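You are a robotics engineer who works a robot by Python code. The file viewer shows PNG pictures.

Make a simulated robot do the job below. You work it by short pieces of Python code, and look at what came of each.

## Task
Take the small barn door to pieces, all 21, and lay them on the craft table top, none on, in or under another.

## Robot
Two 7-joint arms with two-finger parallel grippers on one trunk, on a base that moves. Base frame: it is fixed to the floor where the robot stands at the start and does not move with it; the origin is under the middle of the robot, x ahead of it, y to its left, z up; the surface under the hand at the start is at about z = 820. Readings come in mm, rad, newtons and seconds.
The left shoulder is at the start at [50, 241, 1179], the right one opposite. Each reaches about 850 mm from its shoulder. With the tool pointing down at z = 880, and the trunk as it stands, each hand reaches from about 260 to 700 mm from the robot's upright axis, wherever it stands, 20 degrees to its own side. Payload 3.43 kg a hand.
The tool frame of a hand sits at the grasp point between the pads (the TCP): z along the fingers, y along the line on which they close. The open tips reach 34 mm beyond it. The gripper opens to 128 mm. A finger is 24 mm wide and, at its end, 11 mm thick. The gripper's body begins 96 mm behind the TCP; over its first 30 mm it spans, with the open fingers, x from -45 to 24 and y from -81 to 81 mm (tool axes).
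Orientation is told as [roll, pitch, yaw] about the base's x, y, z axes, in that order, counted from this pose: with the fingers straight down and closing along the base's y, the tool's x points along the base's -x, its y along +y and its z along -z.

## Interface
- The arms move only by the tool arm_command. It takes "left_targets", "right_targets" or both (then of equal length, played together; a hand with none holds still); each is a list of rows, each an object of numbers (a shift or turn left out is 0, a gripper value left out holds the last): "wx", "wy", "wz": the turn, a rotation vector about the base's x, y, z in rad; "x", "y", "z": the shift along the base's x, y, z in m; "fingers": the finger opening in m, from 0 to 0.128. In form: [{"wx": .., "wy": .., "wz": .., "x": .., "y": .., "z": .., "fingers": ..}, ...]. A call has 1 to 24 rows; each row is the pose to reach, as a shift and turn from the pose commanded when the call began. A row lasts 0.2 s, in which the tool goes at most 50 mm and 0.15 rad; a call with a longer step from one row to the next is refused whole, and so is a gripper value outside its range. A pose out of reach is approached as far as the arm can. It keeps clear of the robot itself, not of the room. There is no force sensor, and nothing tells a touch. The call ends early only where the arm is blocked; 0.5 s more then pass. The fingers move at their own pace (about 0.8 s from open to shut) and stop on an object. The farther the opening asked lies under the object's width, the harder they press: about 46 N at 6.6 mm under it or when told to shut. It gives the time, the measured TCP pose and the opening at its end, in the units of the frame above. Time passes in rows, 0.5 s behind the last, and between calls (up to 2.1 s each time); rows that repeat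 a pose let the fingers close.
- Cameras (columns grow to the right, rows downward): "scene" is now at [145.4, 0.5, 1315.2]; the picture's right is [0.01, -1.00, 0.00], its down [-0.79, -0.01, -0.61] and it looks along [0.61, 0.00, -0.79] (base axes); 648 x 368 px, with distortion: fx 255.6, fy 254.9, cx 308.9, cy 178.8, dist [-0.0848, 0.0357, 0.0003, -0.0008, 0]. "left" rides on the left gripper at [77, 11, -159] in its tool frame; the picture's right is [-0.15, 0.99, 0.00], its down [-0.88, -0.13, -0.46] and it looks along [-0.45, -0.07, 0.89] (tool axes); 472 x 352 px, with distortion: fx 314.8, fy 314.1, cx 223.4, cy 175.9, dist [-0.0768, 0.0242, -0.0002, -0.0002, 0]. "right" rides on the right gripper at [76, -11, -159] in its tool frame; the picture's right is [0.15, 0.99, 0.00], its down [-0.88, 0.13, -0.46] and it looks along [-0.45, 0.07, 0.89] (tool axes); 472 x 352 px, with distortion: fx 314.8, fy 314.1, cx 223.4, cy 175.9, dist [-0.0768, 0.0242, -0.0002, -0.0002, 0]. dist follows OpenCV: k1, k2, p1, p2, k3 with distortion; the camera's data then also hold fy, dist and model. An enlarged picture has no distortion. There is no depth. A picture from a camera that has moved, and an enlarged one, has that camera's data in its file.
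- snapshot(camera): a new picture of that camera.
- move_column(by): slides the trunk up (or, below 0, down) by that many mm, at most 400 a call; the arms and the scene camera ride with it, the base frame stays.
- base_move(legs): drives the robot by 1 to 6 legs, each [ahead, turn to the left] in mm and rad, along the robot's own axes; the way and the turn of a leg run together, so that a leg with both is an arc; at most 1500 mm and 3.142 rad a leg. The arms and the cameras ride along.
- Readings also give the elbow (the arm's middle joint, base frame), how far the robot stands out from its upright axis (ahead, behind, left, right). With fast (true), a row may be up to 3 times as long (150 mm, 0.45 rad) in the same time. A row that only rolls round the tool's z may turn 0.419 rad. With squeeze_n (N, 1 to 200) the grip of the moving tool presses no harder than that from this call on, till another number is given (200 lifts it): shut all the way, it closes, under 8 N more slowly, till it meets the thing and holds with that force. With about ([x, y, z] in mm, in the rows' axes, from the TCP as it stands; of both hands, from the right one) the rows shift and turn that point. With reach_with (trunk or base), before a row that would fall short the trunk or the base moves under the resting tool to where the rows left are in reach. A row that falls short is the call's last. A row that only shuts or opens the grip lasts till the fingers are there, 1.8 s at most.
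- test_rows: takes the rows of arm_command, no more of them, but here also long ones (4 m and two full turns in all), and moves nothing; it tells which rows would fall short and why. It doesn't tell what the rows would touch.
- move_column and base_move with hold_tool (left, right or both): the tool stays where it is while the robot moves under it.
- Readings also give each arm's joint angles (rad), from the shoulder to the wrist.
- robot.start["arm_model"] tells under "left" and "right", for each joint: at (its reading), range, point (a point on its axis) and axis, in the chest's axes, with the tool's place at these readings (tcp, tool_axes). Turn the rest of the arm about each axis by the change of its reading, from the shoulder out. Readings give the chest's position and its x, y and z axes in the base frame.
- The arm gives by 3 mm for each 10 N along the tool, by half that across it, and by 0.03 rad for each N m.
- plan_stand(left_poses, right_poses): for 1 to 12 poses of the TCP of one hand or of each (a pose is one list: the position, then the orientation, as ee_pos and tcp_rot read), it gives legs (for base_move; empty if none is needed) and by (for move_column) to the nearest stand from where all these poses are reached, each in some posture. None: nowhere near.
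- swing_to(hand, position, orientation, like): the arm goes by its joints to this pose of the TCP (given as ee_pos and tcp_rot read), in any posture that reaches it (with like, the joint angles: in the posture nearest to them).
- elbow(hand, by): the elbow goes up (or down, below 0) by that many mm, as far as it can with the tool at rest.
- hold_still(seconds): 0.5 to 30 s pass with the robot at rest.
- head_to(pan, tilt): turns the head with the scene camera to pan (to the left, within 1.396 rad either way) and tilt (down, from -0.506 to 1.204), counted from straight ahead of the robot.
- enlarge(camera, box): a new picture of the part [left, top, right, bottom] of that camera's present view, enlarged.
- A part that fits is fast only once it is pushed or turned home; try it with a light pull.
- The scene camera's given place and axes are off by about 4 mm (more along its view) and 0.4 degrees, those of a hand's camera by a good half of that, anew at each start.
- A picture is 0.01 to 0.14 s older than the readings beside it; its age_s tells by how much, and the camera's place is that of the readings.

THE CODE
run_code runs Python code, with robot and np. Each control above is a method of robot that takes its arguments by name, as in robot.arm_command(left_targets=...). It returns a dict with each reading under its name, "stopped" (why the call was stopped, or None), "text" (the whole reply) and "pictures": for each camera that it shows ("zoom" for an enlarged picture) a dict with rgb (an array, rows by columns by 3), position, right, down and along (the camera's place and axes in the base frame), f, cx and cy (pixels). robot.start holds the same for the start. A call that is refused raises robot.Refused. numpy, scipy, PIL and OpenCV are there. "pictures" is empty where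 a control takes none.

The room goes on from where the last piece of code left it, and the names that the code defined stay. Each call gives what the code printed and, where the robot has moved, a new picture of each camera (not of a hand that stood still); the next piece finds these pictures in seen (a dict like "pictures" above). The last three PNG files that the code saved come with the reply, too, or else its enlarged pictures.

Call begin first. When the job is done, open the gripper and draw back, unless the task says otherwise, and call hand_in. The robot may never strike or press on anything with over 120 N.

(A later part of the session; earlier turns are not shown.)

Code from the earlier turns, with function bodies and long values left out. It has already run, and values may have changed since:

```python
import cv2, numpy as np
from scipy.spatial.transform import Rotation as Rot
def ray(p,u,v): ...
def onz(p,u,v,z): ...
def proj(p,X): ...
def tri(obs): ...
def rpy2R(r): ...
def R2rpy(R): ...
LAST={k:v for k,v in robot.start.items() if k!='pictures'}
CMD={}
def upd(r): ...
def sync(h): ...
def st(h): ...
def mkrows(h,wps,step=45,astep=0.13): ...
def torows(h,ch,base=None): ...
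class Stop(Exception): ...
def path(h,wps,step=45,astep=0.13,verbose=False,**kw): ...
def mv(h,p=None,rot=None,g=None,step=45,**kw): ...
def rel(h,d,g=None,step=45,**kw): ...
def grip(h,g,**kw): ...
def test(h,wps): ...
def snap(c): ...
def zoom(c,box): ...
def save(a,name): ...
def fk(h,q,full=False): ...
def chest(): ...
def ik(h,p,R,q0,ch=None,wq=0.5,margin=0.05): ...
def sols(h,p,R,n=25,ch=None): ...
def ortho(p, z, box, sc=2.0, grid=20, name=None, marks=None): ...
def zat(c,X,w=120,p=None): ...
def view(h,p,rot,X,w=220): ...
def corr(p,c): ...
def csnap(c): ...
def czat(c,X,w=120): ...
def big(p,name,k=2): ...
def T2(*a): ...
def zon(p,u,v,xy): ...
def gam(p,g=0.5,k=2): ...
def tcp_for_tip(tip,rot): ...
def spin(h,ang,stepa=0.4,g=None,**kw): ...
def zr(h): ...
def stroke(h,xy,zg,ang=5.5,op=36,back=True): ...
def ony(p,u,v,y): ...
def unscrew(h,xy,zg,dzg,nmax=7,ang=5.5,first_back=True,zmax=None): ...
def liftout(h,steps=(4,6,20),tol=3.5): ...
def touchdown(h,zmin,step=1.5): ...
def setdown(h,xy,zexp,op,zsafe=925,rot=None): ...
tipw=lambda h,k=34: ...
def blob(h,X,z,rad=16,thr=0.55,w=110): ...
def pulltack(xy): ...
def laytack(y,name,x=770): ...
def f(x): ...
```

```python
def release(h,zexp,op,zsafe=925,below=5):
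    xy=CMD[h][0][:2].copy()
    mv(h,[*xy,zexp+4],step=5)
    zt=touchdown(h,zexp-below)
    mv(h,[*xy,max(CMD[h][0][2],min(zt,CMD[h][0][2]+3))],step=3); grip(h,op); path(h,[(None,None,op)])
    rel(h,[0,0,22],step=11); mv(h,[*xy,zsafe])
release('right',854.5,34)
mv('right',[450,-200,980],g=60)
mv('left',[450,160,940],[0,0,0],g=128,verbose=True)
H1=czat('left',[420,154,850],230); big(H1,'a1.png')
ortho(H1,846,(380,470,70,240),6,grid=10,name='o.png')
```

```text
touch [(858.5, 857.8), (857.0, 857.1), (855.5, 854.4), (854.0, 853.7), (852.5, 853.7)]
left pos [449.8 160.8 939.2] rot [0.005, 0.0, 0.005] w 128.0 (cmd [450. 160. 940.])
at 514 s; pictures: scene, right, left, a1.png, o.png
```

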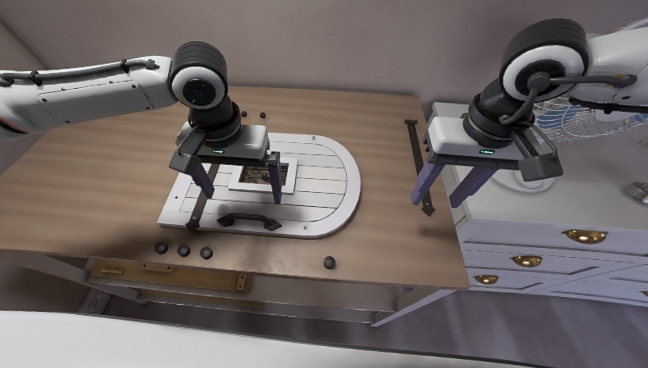

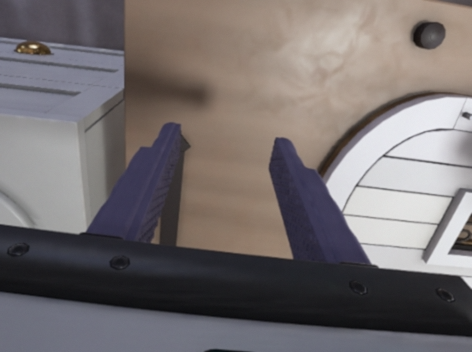

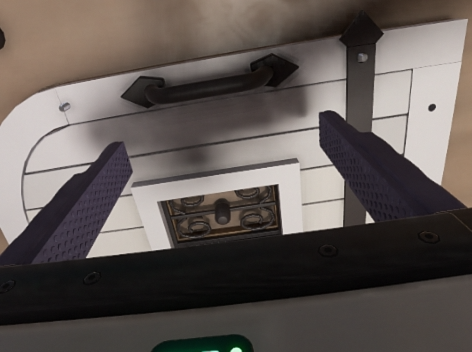

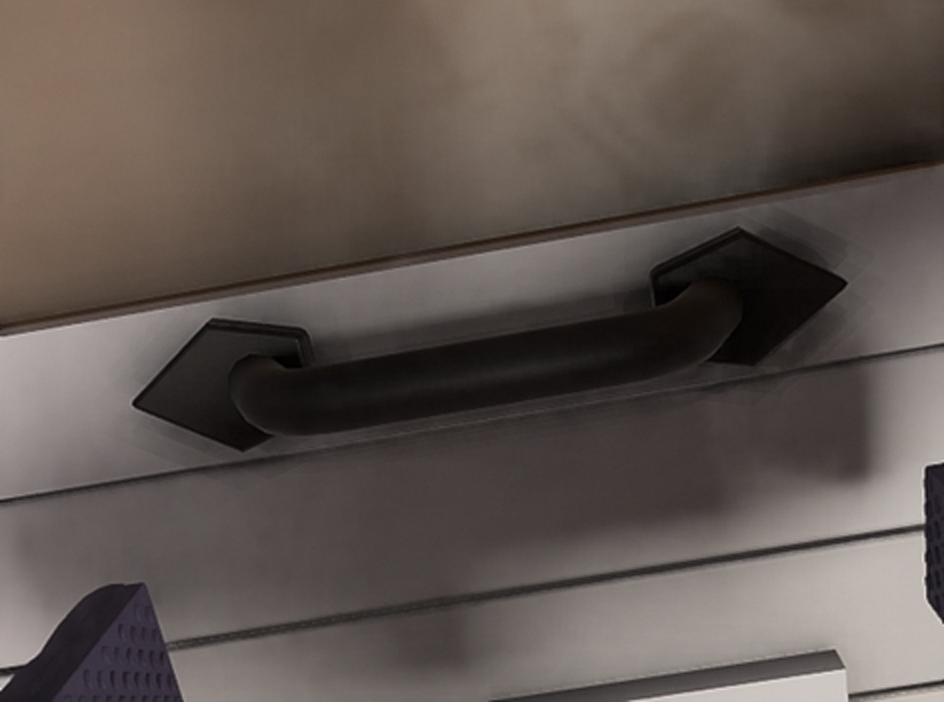

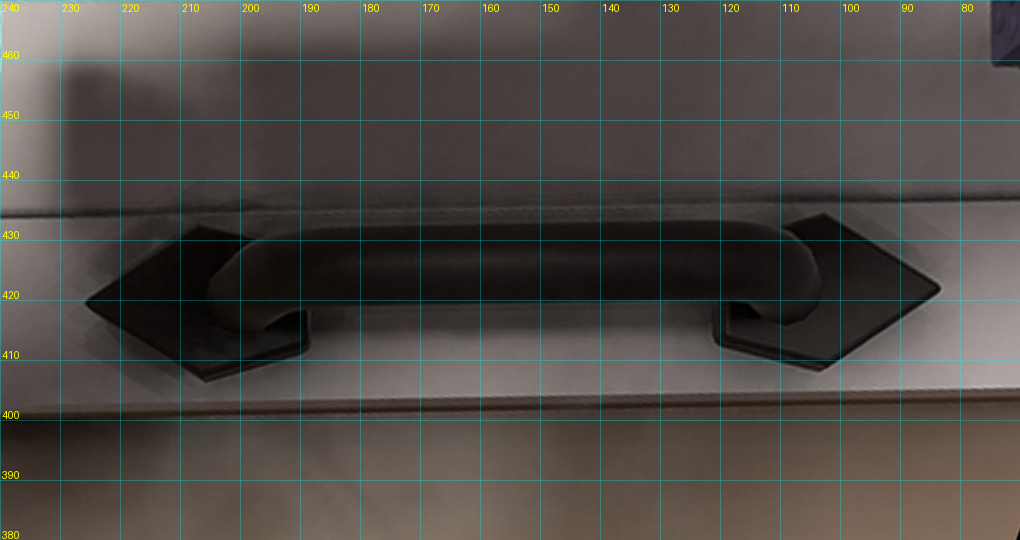

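```python
HY=-np.pi/2+0.014
mv('left',[420.4,155,935],[0,0,HY],g=36); mv('left',[420.4,155,892],step=12,verbose=True)
grip('left',0); path('left',[(None,None,0)]); print(st('left'))
for i in range(3):
    rel('left',[0,0,1.5]); print(st('left'))
z=zoom('scene',[190,170,310,240])
```

```text
left pos [419.5 154.7 890.9] rot [0.004, -0.002, -1.557] w 35.6 (cmd [420.4 155.  892. ])
left pos [418.4 155.3 891.5] rot [0.002, -0.001, -1.557] w 10.5 (cmd [420.4 155.  892. ])
left pos [418.4 155.3 891.5] rot [0.002, -0.001, -1.557] w 10.5 (cmd [420.4 155.  893.5])
left pos [418.4 155.3 891.5] rot [0.001, 0.0, -1.557] w 10.5 (cmd [420.4 155.  895. ])
left pos [418.4 155.3 891.5] rot [0.001, 0.0, -1.557] w 10.5 (cmd [420.4 155.  896.5])
at 520 s; pictures: scene, left, 726_zoom.png
```

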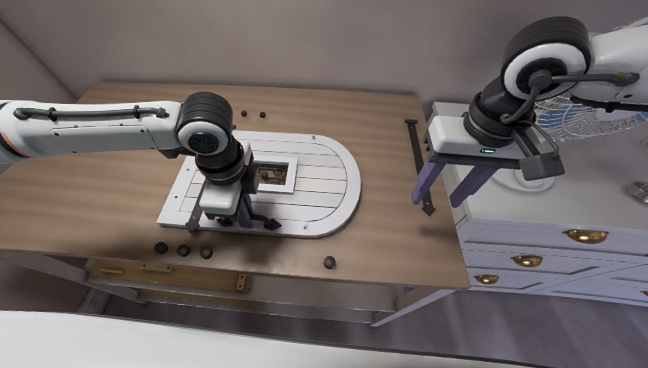

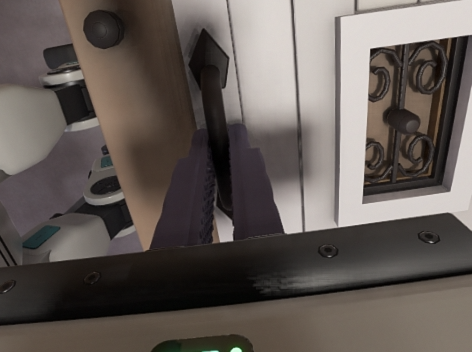

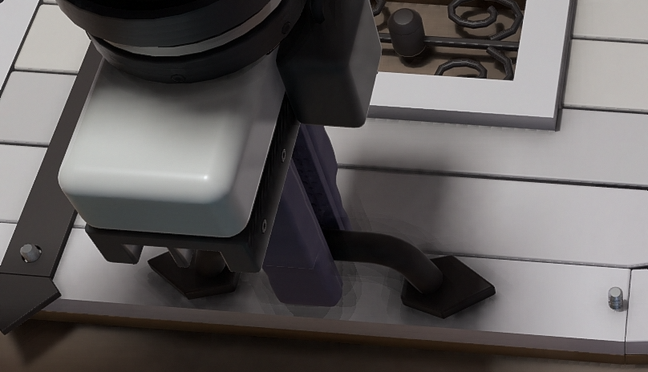

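```python
mv('left',[419.6,155,892.5],step=4)
rot=[0,-0.35,1.1]
pH=tcp_for_tip([462,50,843+4],rot); print(pH)
print(test('right',[([430,-60,960],[0,-0.2,0.7]),(pH+[0,0,30],rot),(pH-[0,0,6],None)]))
```

```text
[456.7  39.6 878.9]
every row is in reach
at 521 s; pictures: scene
```

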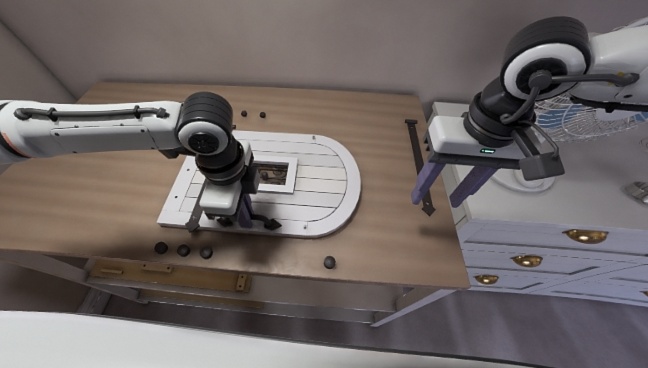

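```python
path('right',[([430,-60,960],[0,-0.2,0.7],0),(pH+[0,0,30],rot,0)],verbose=True)
mv('right',pH+[0,0,6],step=10); zt=touchdown('right',pH[2]-4); mv('right',[pH[0],pH[1],zt-7],step=2,verbose=True)
for i in range(8):
    rel('left',[0,0,1.5]); print(st('left'),LAST['right_ee_pos'])
    if zr('left')>893.5: break
z=zoom('scene',[190,170,310,240])
```

```text
right pos [455.5  39.3 909.9] rot [0.0, -0.343, 1.101] w 0.2 (cmd [456.7  39.6 908.9])
touch [(884.9, 884.8), (883.4, 883.3), (881.9, 882.2), (880.4, 880.6), (878.9, 880.9), (877.4, 880.9)]
right pos [456.6  40.5 880.7] rot [0.001, -0.35, 1.101] w 0.2 (cmd [456.7  39.6 873.9])
left pos [418.3 155.3 891.5] rot [0.002, 0.0, -1.557] w 10.5 (cmd [419.6 155.  894. ]) [456.7, 40.5, 880.7]
left pos [418.3 155.3 891.5] rot [0.002, 0.0, -1.557] w 10.5 (cmd [419.6 155.  895.5]) [456.7, 40.5, 880.7]
left pos [418.8 154.  895.1] rot [0.006, -0.001, -1.557] w 10.5 (cmd [419.6 155.  897. ]) [456.7, 40.5, 880.7]
at 529 s; pictures: scene, right, left, 742_zoom.png
```

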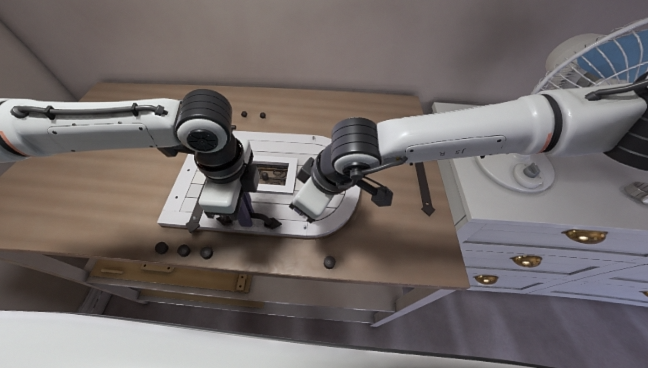

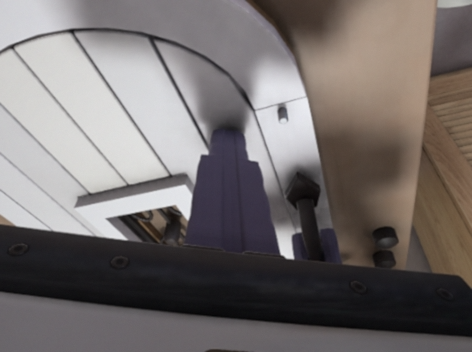

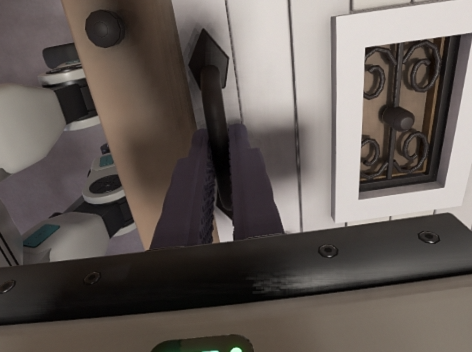

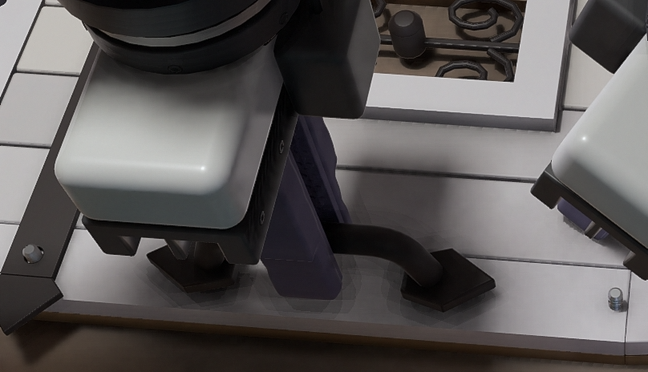

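```python
liftout('left',(2,3,4,6,30),tol=5)
mv('right',pH+[0,0,8],step=6); mv('right',pH+[0,0,50]); 
mv('right',[430,-60,930],[0,-0.7,1.1],g=100,verbose=True)
a=czat('right',[420,155,905],220); save(gam(a,0.7),'a1.png'); HR=a
z=zoom('scene',[180,150,310,240])
```

```text
lifted left pos [420.  154.6 940.4] rot [0.008, 0.0, -1.556] w 10.5 (cmd [419.6 155.  942. ])
right pos [429.  -58.2 930.1] rot [-0.001, -0.701, 1.099] w 99.9 (cmd [430. -60. 930.])
at 536 s; pictures: scene, right, left, a1.png
```

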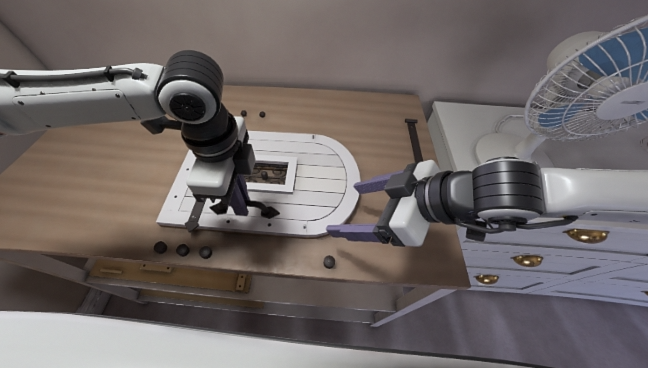

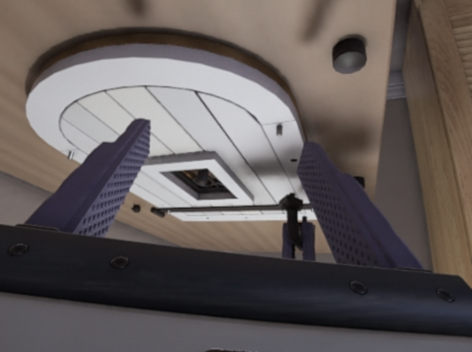

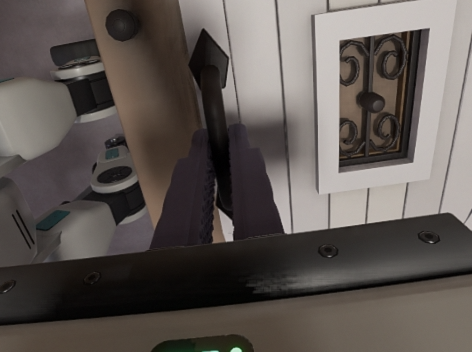

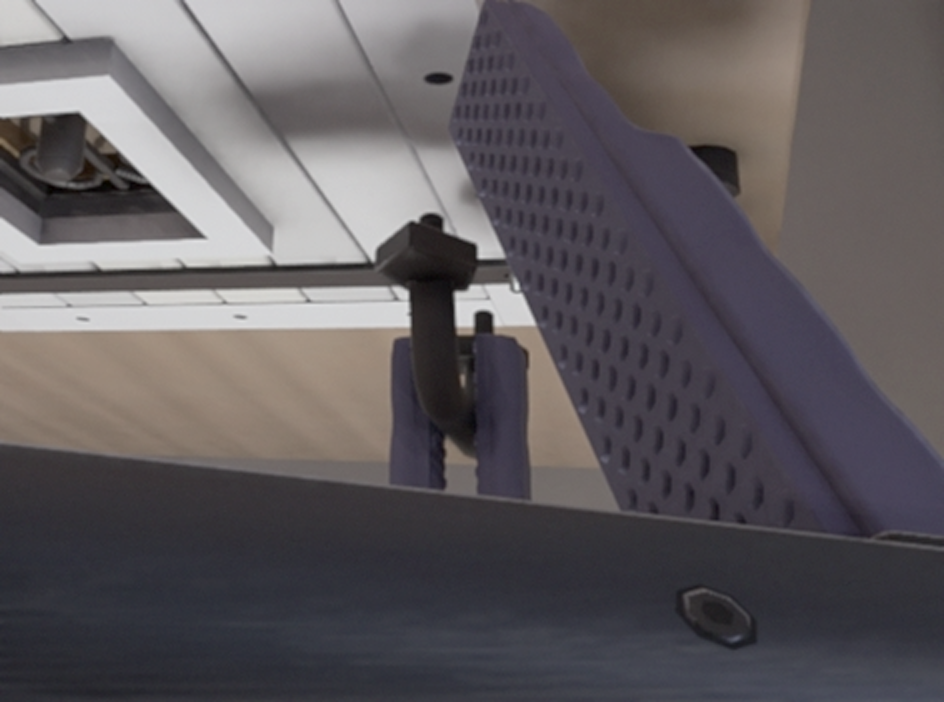

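```python
mv('right',[420,-170,980],[0,0,0],g=60)
RH=Rot.from_rotvec([0,-0.8,0]).as_matrix()@rpy2R([0,0,-np.pi/2])
print(test('left',[([560,120,960],None),([745,75,930],RH),([745,75,858],None),([715,75,880],None)]))
```

```text
every row is in reach
at 538 s; pictures: scene, right
```

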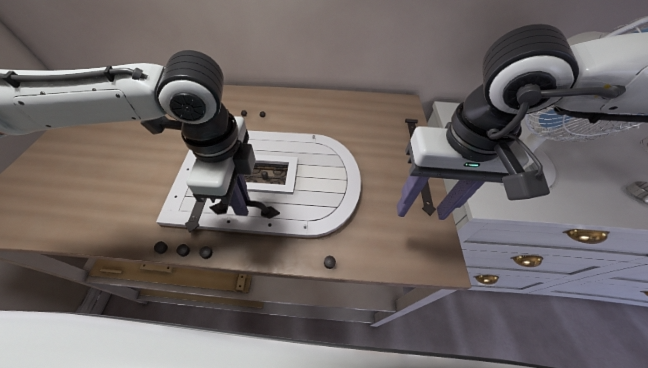

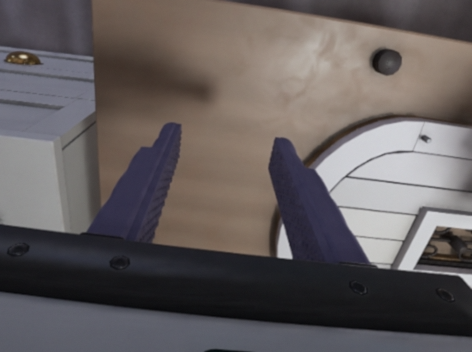

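```python
path('left',[([560,120,960],None),([755,80,930],RH)],step=35,verbose=True)
mv('left',[755,80,878],step=18); mv('left',[755,80,868],step=5)
zt=touchdown('left',858)
mv('left',[755,80,max(CMD['left'][0][2],min(zt,CMD['left'][0][2]+3))],step=3)
a=snap('left')
grip('left',15); path('left',[(None,None,15)]*2); grip('left',19); path('left',[(None,None,19)]); grip('left',23); path('left',[(None,None,23)]*2); print(st('left'))
b=snap('left'); save(np.hstack([a['rgb'],b['rgb']]),'a1.png')
```

```text
left pos [753.7  78.6 927.8] rot [0.803, 0.001, -1.574] w 10.5 (cmd [755.  80. 930.])
touch [(868.0, 865.6), (866.5, 864.5), (865.0, 863.6), (863.5, 861.5), (862.0, 861.1), (860.5, 861.0)]
left pos [755.1  78.6 860.9] rot [0.803, -0.003, -1.575] w 23.2 (cmd [755.  80. 861.])
at 551 s; pictures: scene, left, a1.png
```

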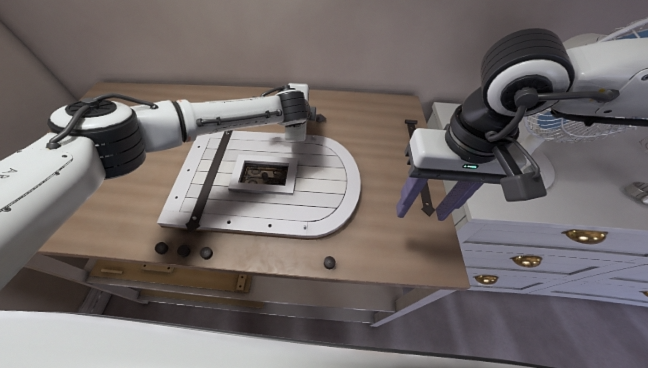

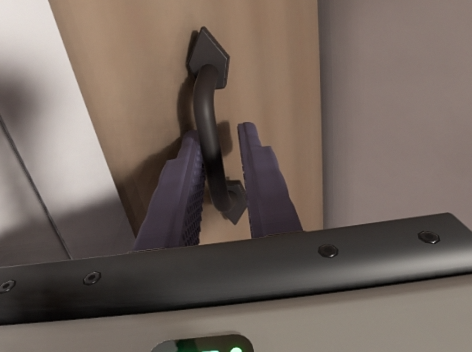

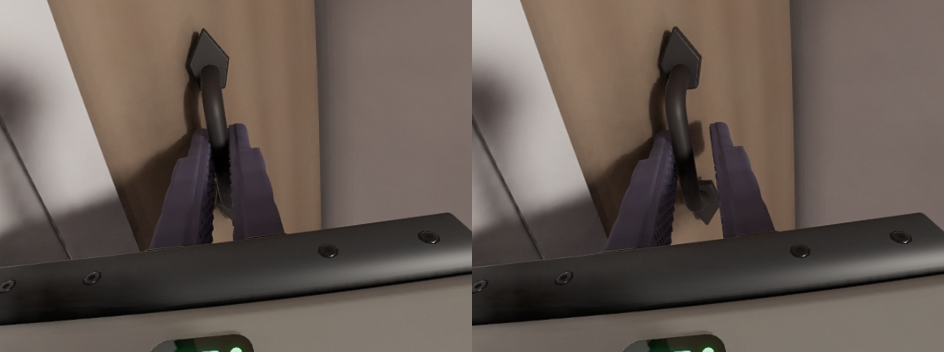

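```python
rel('left',[-6,0,1],step=2); rel('left',[-8,0,0.5],step=2); rel('left',[-6,0,2],step=2)
a=snap('left')
rel('left',[-12,0,14],step=6); rel('left',[-20,0,50],step=25)
path('left',[([600,250,960],[0,0,0],60)],verbose=True)
save(a['rgb'],'a1.png')
z=zoom('scene',[210,80,370,170])
```

```text
left pos [598.4 251.2 958. ] rot [0.001, -0.002, 0.006] w 60.2 (cmd [600. 250. 960.])
at 560 s; pictures: scene, left, a1.png
```

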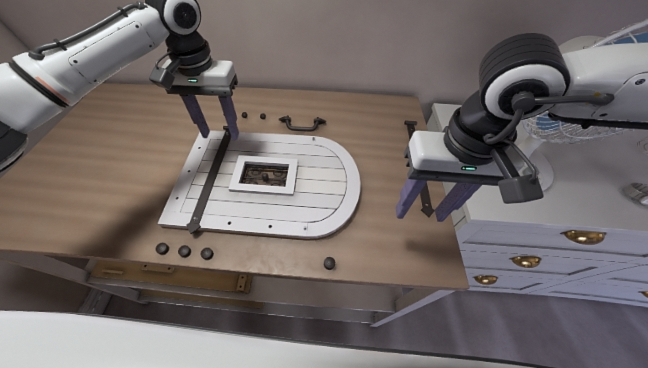

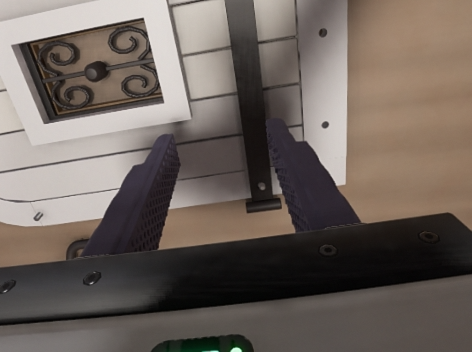

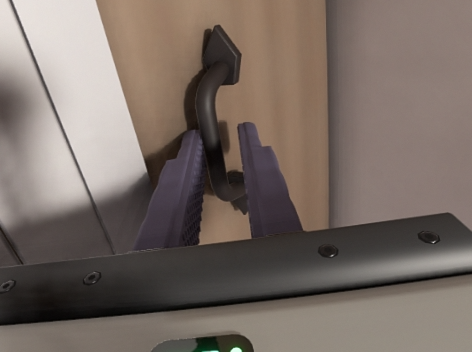

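```python
a=csnap('left'); W1=czat('left',[551,147,852],220); ortho(W1,852,(485,620,55,240),5,grid=10,name='o.png')
print(test('right',[([550,147,930],[0,0,1.0]),([550,147,878],[0,0,1.57])]))
mv('left',[550.6,146.8,930],[0,0,HY],g=124,verbose=True)
W2=czat('left',[551,147,852],260); ortho(W2,852,(485,620,55,240),5,grid=10,name='o2.png')
```

```text
right hand would fall short: row 1, 2 (row 1: joint 7 at its end (1 is at the shoulder); short by 22.0 mm and 0.07 rad; no clear posture reaches the last pose from here; it does with the base 100.0 mm ahead and 0.0 to the left; it does with the tool turned by [0.0, -0.262, 0.0] rad about the base axes; with reach_with the robot looks for a place from which the rows are in reach)
left pos [550.6 146.1 929.2] rot [0.0, 0.002, -1.559] w 123.5 (cmd [550.6 146.8 930. ])
at 563 s; pictures: scene, left, o.png, o2.png
```

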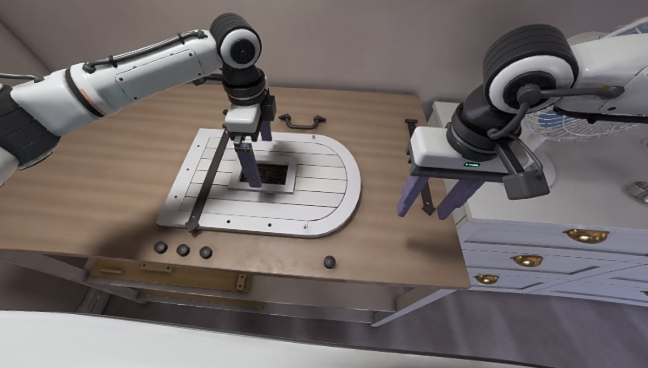

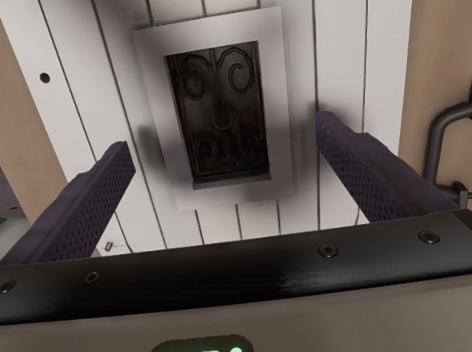

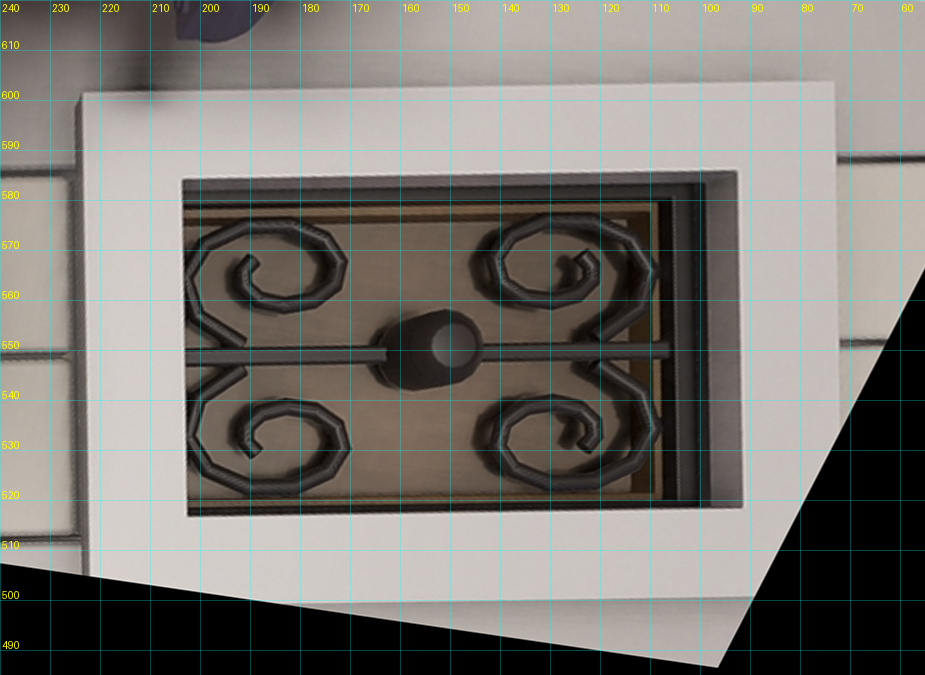

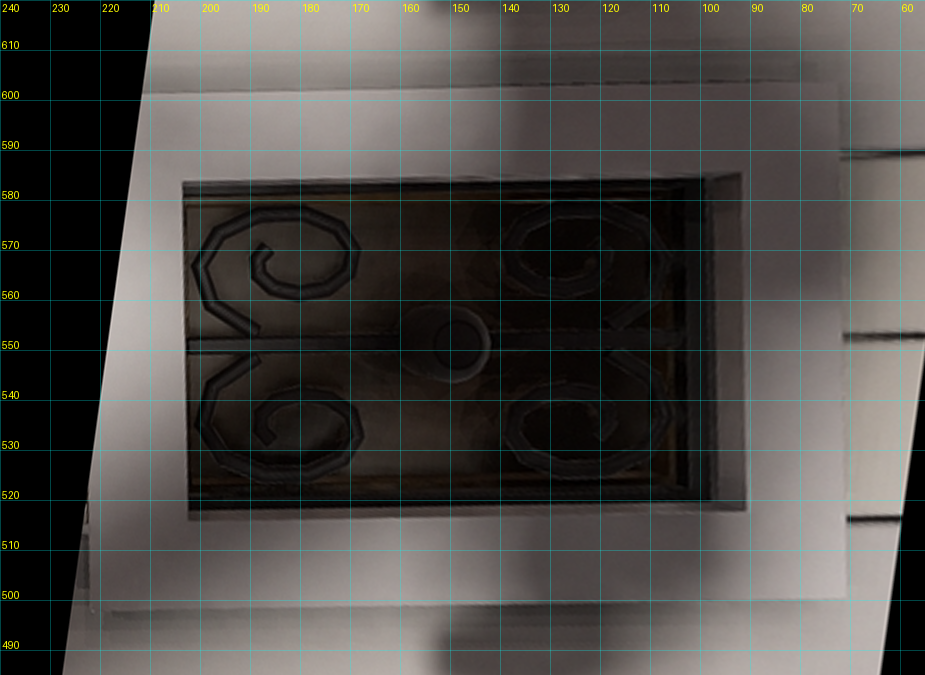

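```python
mv('left',[550.9,147.3,893],step=20); mv('left',[550.9,147.3,878.8],step=5,verbose=True)
grip('left',0); path('left',[(None,None,0)]); print(st('left')); z0=zr('left')
for i in range(4):
    rel('left',[0,0,1.5]); print(st('left'))
z=zoom('scene',[200,130,330,210])
```

```text
left pos [551.  146.8 877.5] rot [0.001, 0.001, -1.552] w 123.4 (cmd [550.9 147.3 878.8])
left pos [550.8 146.8 877.5] rot [0.001, 0.001, -1.553] w 102.9 (cmd [550.9 147.3 878.8])
left pos [551.  146.9 877.7] rot [-0.002, 0.001, -1.553] w 102.9 (cmd [550.9 147.3 880.3])
left pos [551.5 147.4 880.2] rot [0.001, 0.001, -1.553] w 102.9 (cmd [550.9 147.3 881.8])
left pos [551.1 147.5 882.5] rot [0.001, 0.001, -1.553] w 102.9 (cmd [550.9 147.3 883.3])
left pos [550.6 146.5 881.6] rot [-0.002, 0.001, -1.553] w 102.9 (cmd [550.9 147.3 884.8])
at 568 s; pictures: scene, left, 802_zoom.png
```

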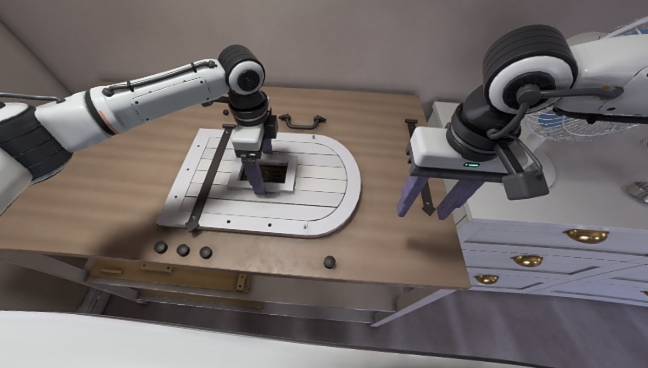

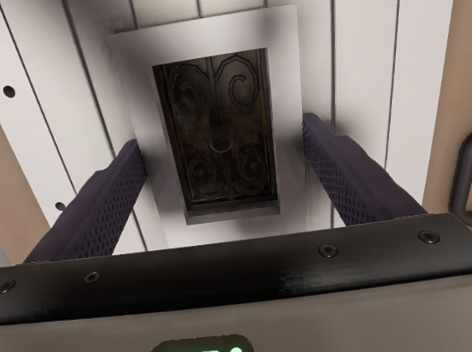

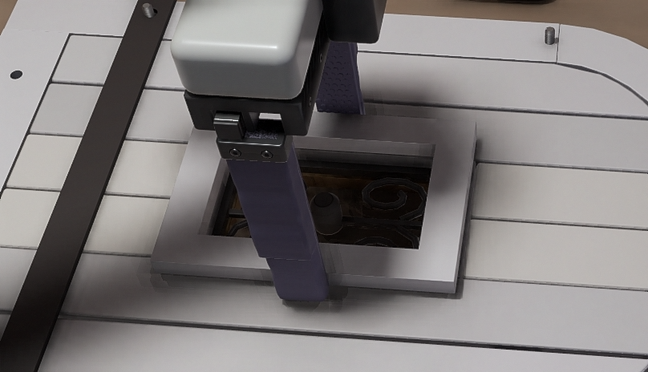

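```python
liftout('left',(3,3,4,6,30),tol=5)
z=zoom('scene',[190,110,340,210])
```

```text
lifted left pos [550.6 146.7 929.9] rot [0.001, 0.002, -1.555] w 102.9 (cmd [550.9 147.3 930.8])
at 572 s; pictures: scene, left, 809_zoom.png
```

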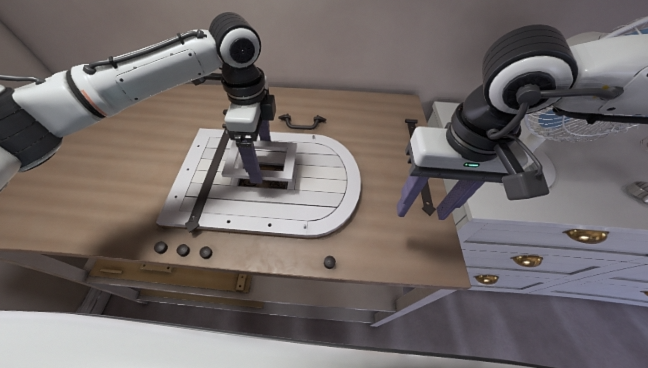

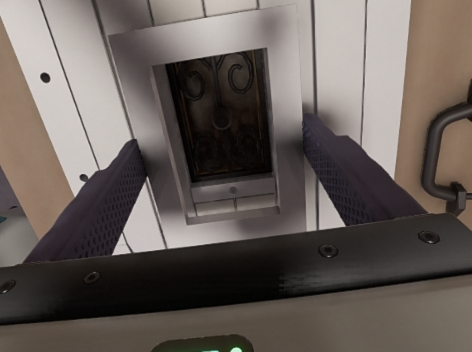

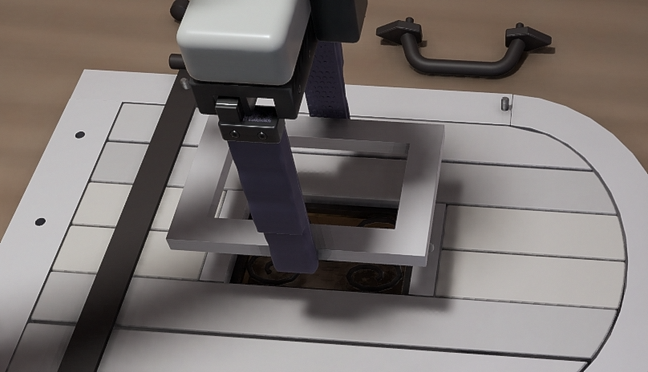

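```python
print(test('left',[([520,400,935],[0,0,-0.8]),([410,725,930],[0,0,0]),([410,725,855],None)]))
path('left',[([520,400,935],[0,0,-0.8]),([470,560,930],[0,0,0])],step=35,verbose=True); print(LAST['left_elbow'],LAST['stands out'])
upd(robot.head_to(pan=0.7,tilt=0.9))
z=zat('scene',[470,560,890],130)
```

```text
every row is in reach
left pos [468.1 559.  928.1] rot [0.005, -0.001, 0.0] w 102.9 (cmd [470. 560. 930.])
[168.6, 542.4, 1181.7] [464.0, 280.0, 629.0, 515.0]
at 577 s; pictures: scene, left, 815_zoom.png
```

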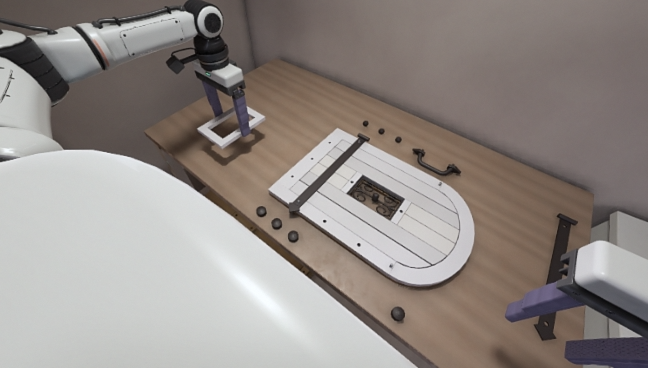

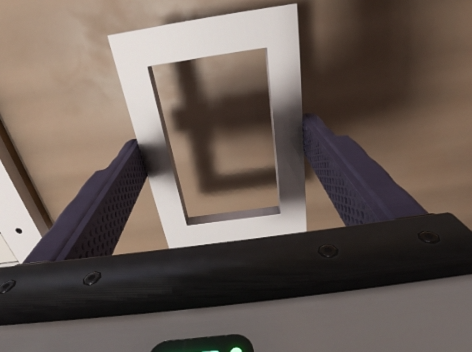

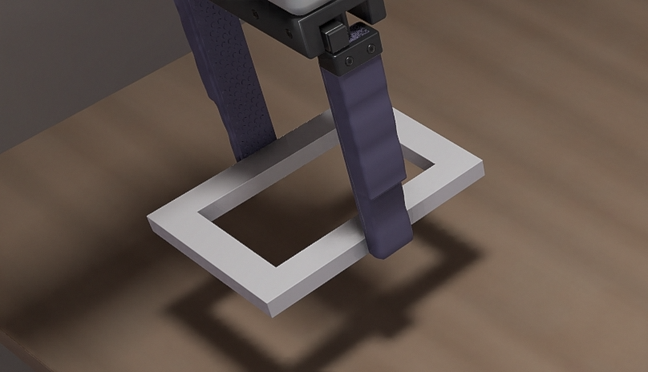

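```python
mv('left',[410,722,925],step=30,verbose=True); print(LAST['left_elbow'],LAST['stands out'])
mv('left',[410,722,880],step=20)
release('left',864,120,below=13)
a=snap('left'); save(a['rgb'],'a1.png')
path('left',[([470,500,960],[0,0,0],128),([540,230,960],[0,0,0])])
upd(robot.head_to(pan=0.3,tilt=0.95))
```

```text
left pos [410.4 723.5 923.7] rot [0.005, -0.001, -0.003] w 102.9 (cmd [410. 722. 925.])
[171.3, 543.9, 1182.5] [418.0, 280.0, 792.0, 514.0]
touch [(868.0, 867.5), (866.5, 865.6), (865.0, 862.9), (863.5, 861.5), (862.0, 861.4), (860.5, 861.4)]
at 591 s; pictures: scene, left, a1.png
```

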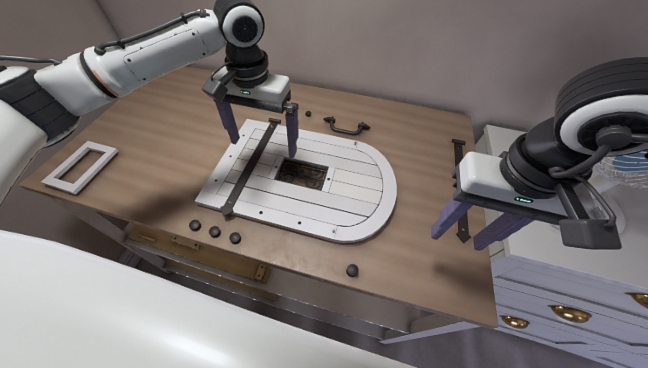

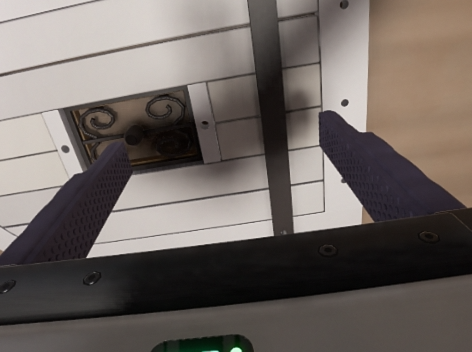

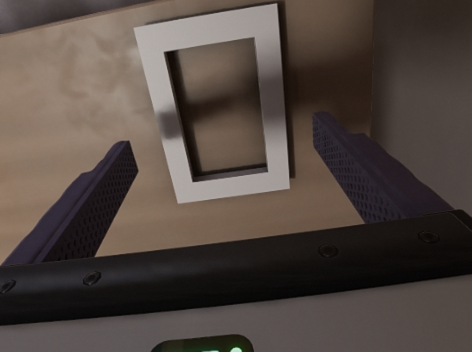

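```python
a=csnap('left'); b=czat('left',[560,277,846],200); ortho(b,846,(500,620,235,330),6,grid=10,name='o.png')
mv('left',[559,277.2,920],[0,0,0.016],g=34); mv('left',[559,277.2,890],step=20); mv('left',[559,277.2,881],step=5,verbose=True)
zt=touchdown('left',872,step=1.3)
```

```text
left pos [560.  275.8 879.6] rot [0.003, -0.001, 0.019] w 33.3 (cmd [559.  277.2 881. ])
touch [(881.0, 879.6), (879.7, 877.9), (878.4, 877.7), (877.1, 877.7)]
at 595 s; pictures: scene, left, o.png
```

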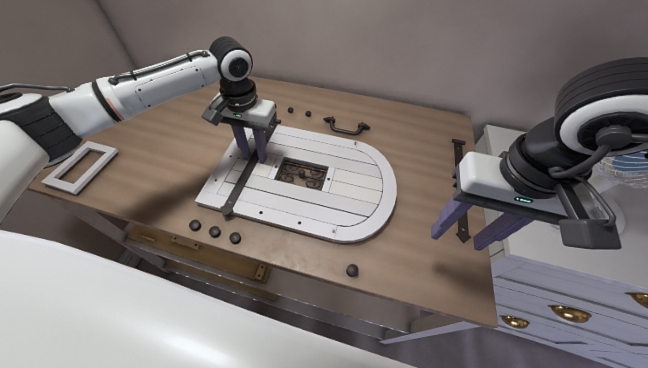

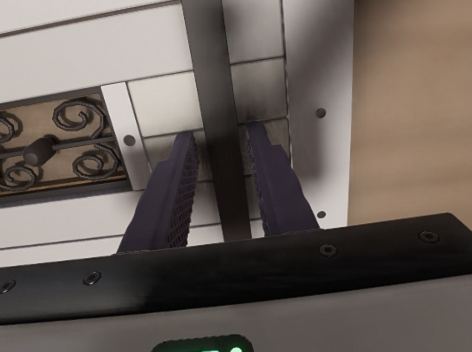

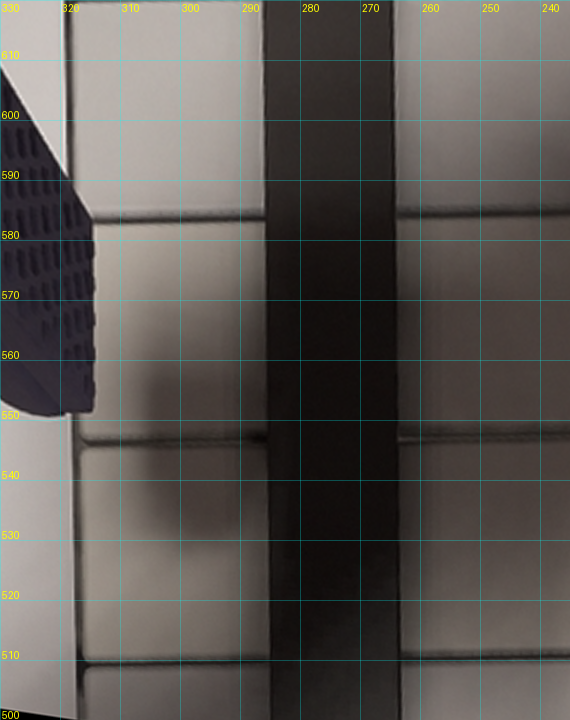

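```python
mv('left',[559,276.8,878.0],step=3)
grip('left',0); path('left',[(None,None,0)]); print(st('left'))
liftout('left',(2,2,3,4,8,25),tol=4.5)
print(LAST['left_gripper_width'])
z=zoom('scene',[180,100,330,230])
assert LAST['left_gripper_width']>18
print(test('left',[([520,634,922],[0,0,0]),([520,634,850],None)]))
```

```text
left pos [558.4 275.8 879.1] rot [0.002, -0.005, 0.017] w 21.5 (cmd [559.  276.8 878. ])
lifted left pos [559.9 276.2 919.2] rot [0.0, -0.003, 0.018] w 21.5 (cmd [559.  276.8 922. ])
21.5
every row is in reach
at 601 s; pictures: scene, left, 853_zoom.png
```

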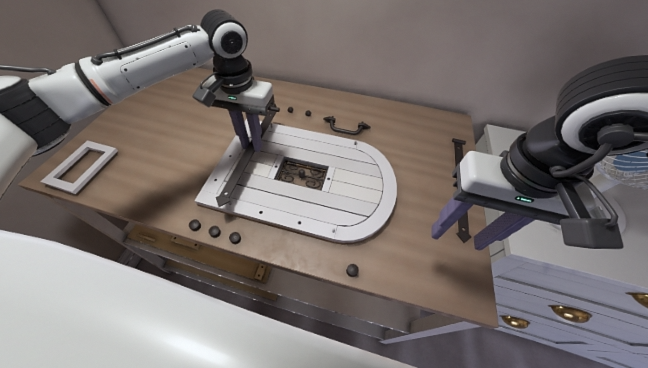

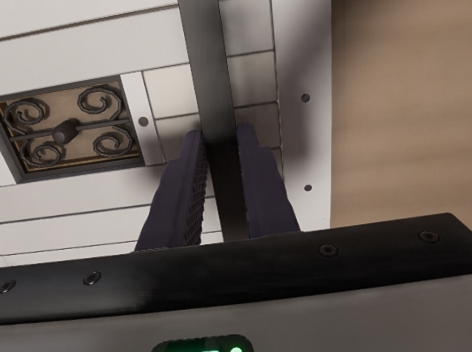

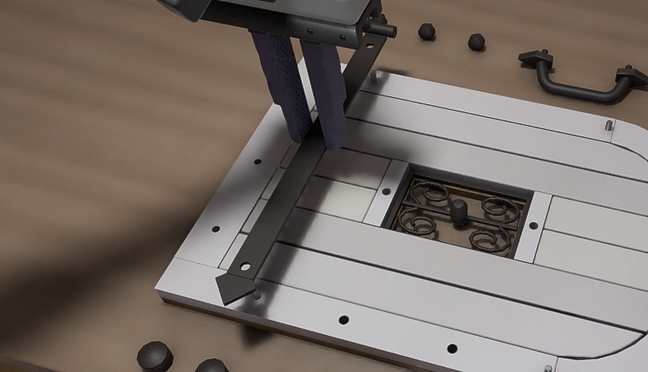

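```python
mv('left',[520,634,922],[0,0,0],step=30); mv('left',[520,634,868],step=18)
release('left',855,32)
path('left',[([520,450,960],[0,0,0],128),([470,190,950],[0,-0.3,0])])
G1=czat('left',[551,147,838],230); save(gam(G1,0.7),'a1.png')
mv('left',[580,190,960],[0,0,0])
G2=czat('left',[551,147,838],230); save(gam(G2,0.7),'a2.png')
ortho(G2,842.5,(495,610,55,240),5,grid=10,name='o.png')
```

```text
touch [(859.0, 855.7), (857.5, 855.8), (856.0, 854.6), (854.5, 854.1), (853.0, 854.1)]
at 615 s; pictures: scene, left, a1.png, a2.png, o.png
```

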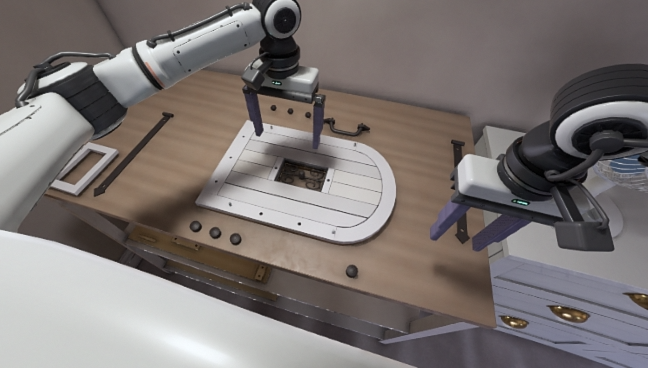

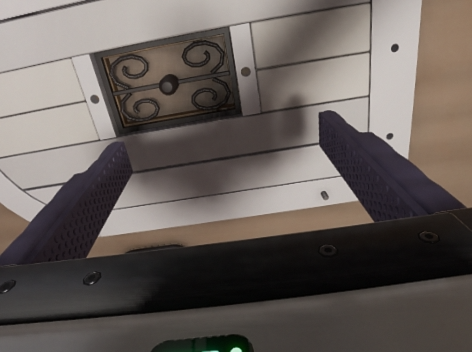

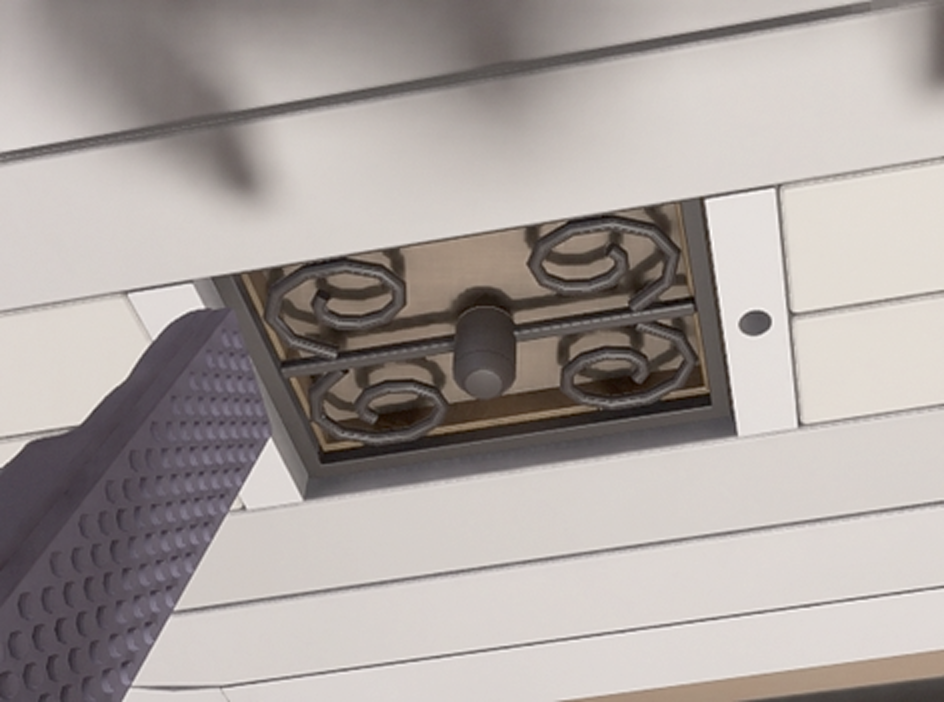

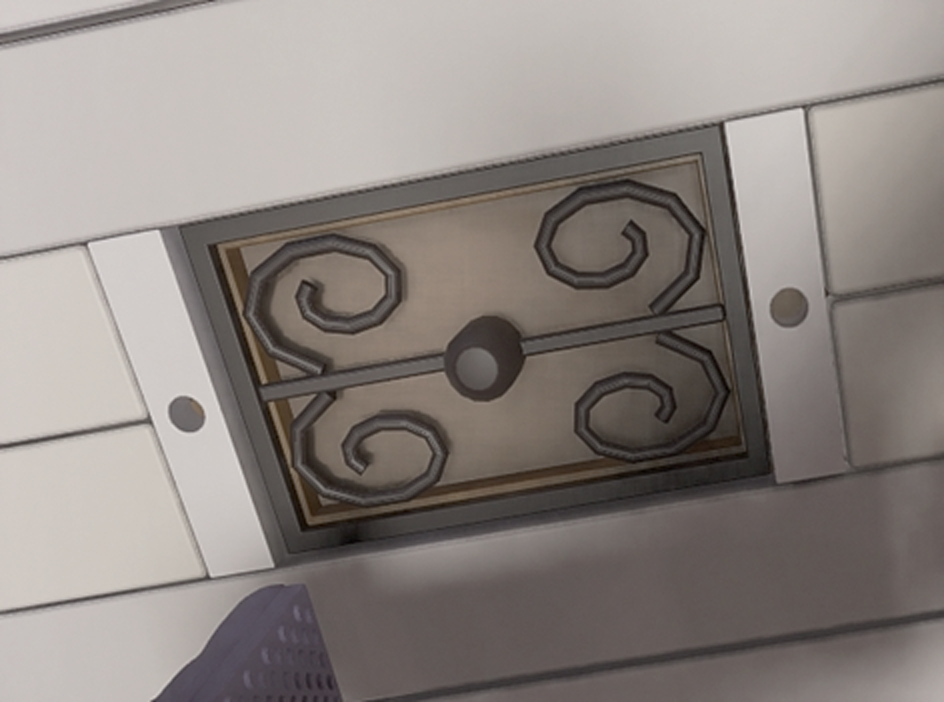

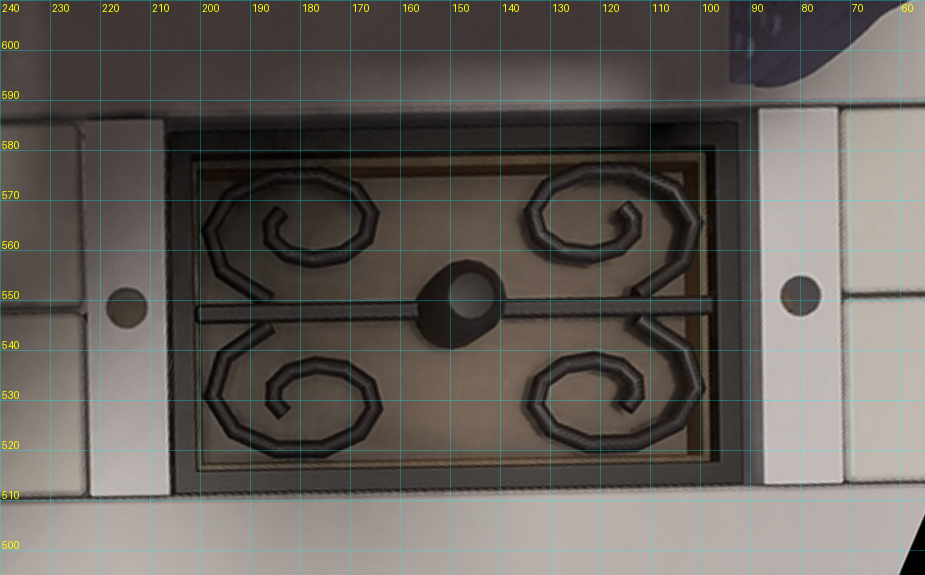

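```python
print(T2((G1,483,382),(G2,477,369)))
print('bar',T2((G1,693,305),(G2,722,312)),'sill',T2((G1,705,200),(G2,725,122)))
mv('left',[480,420,980],[0,0,0],g=40)
for rot in ([0,0,0],[0,-0.15,0.3],[0,-0.25,0.5]):
    p=tcp_for_tip([550.3,147.3,837],rot)
    print(rot,test('right',[([480,0,940],rot),(p+[0,0,50],rot),(p,rot)]))
```

```text
(array([549.9, 148. , 849.4]), [0.6, 0.6])
bar (array([548.9, 201. , 832.5]), [0.6, 0.6]) sill (array([511.2, 206.8, 843.7]), [0.5, 0.5])
[0, 0, 0] right hand would fall short: row 2, 3 (row 2: the arm would meet the robot's body; short by 23.0 mm and 0.0 rad; no clear posture reaches the last pose from here; it does with the base 100.0 mm ahead and 0.0 to the left; it does with the tool turned by [0.192, -0.192, 0.0] rad about the base axes; with reach_with the robot looks for a place from which the rows are in reach)
[0, -0.15, 0.3] every row is in reach
[0, -0.25, 0.5] every row is in reach
at 616 s; pictures: scene, left
```

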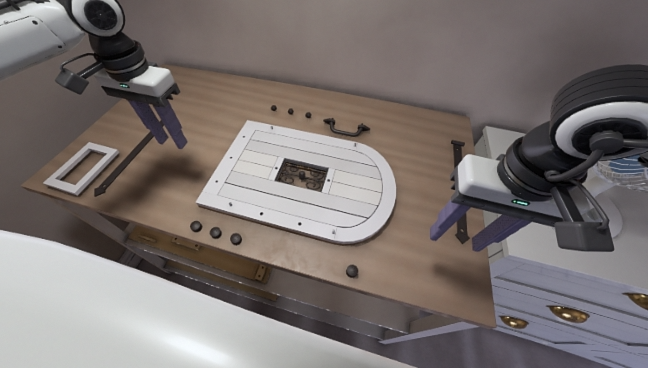

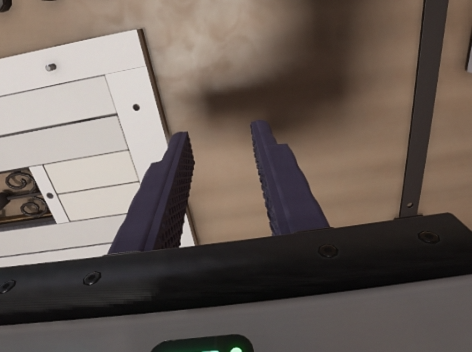

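```python
rot=[0,-0.17,0.3]; p=tcp_for_tip([550.2,147.5,837.5],rot)
path('right',[([480,0,940],rot,34),(p+[0,0,45],rot)],verbose=True)
a=czat('right',[550,147,845],150); ortho(a,849,(520,580,110,185),8,grid=10,name='o.png')
mv('right',p+[0,0,15],step=15); mv('right',p,step=5,verbose=True)
grip('right',0); path('right',[(None,None,0)]); print(st('right'))
liftout('right',(2,2,3,4,6,30),tol=5)
z=zoom('scene',[240,130,370,215])
```

```text
right pos [543.3 145.3 917. ] rot [-0.001, -0.167, 0.298] w 34.1 (cmd [544.7 145.8 916. ])
right pos [543.8 146.3 872.7] rot [0.001, -0.166, 0.295] w 34.1 (cmd [544.7 145.8 871. ])
right pos [544.9 145.2 871.5] rot [0.002, -0.167, 0.299] w 15.1 (cmd [544.7 145.8 871. ])
lifted right pos [543.7 144.6 918.2] rot [0.001, -0.167, 0.295] w 15.1 (cmd [544.7 145.8 918. ])
at 626 s; pictures: scene, right, o.png
```

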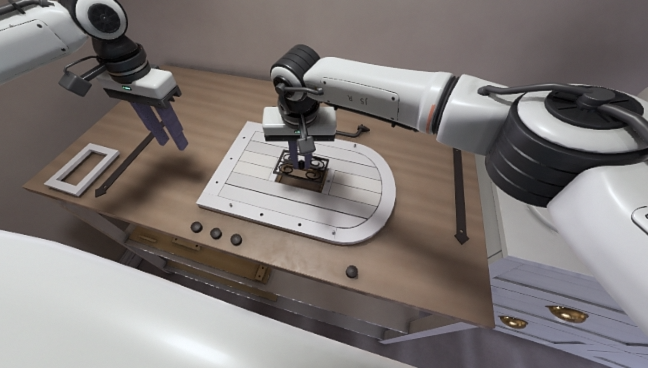

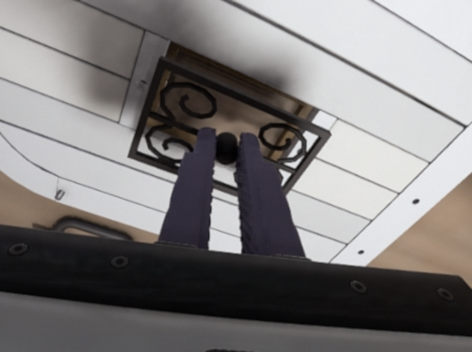

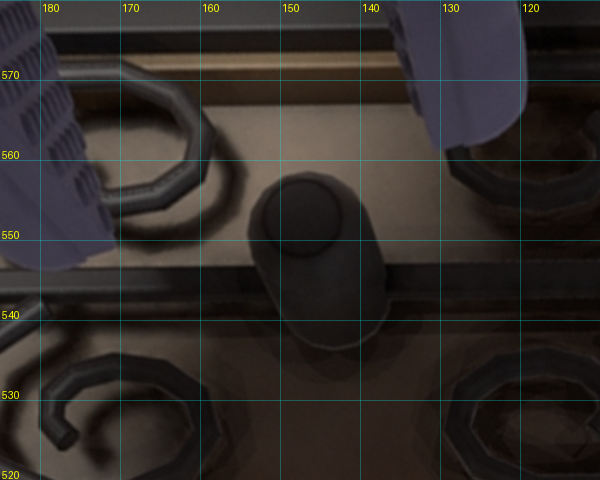

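```python
print(test('right',[([382,-200,918],None),([382,-200,856],None)]))
mv('right',[382,-200,918],step=35); mv('right',[382,-200,876],step=18)
release('right',861.5,30,below=6)
mv('right',[430,-190,990],[0,0,0],g=60)
path('left',[([470,190,950],[0,-0.3,0],128)])
G1=czat('left',[551,147,838],230); save(gam(G1,0.7),'a1.png')
mv('left',[580,190,960],[0,0,0])
G2=czat('left',[551,147,838],230); save(gam(G2,0.7),'a2.png')
```

```text
every row is in reach
touch [(865.5, 866.8), (864.0, 864.0), (862.5, 862.7), (861.0, 861.7), (859.5, 860.8), (858.0, 860.8), (856.5, 860.7)]
at 641 s; pictures: scene, right, left, a1.png, a2.png
```

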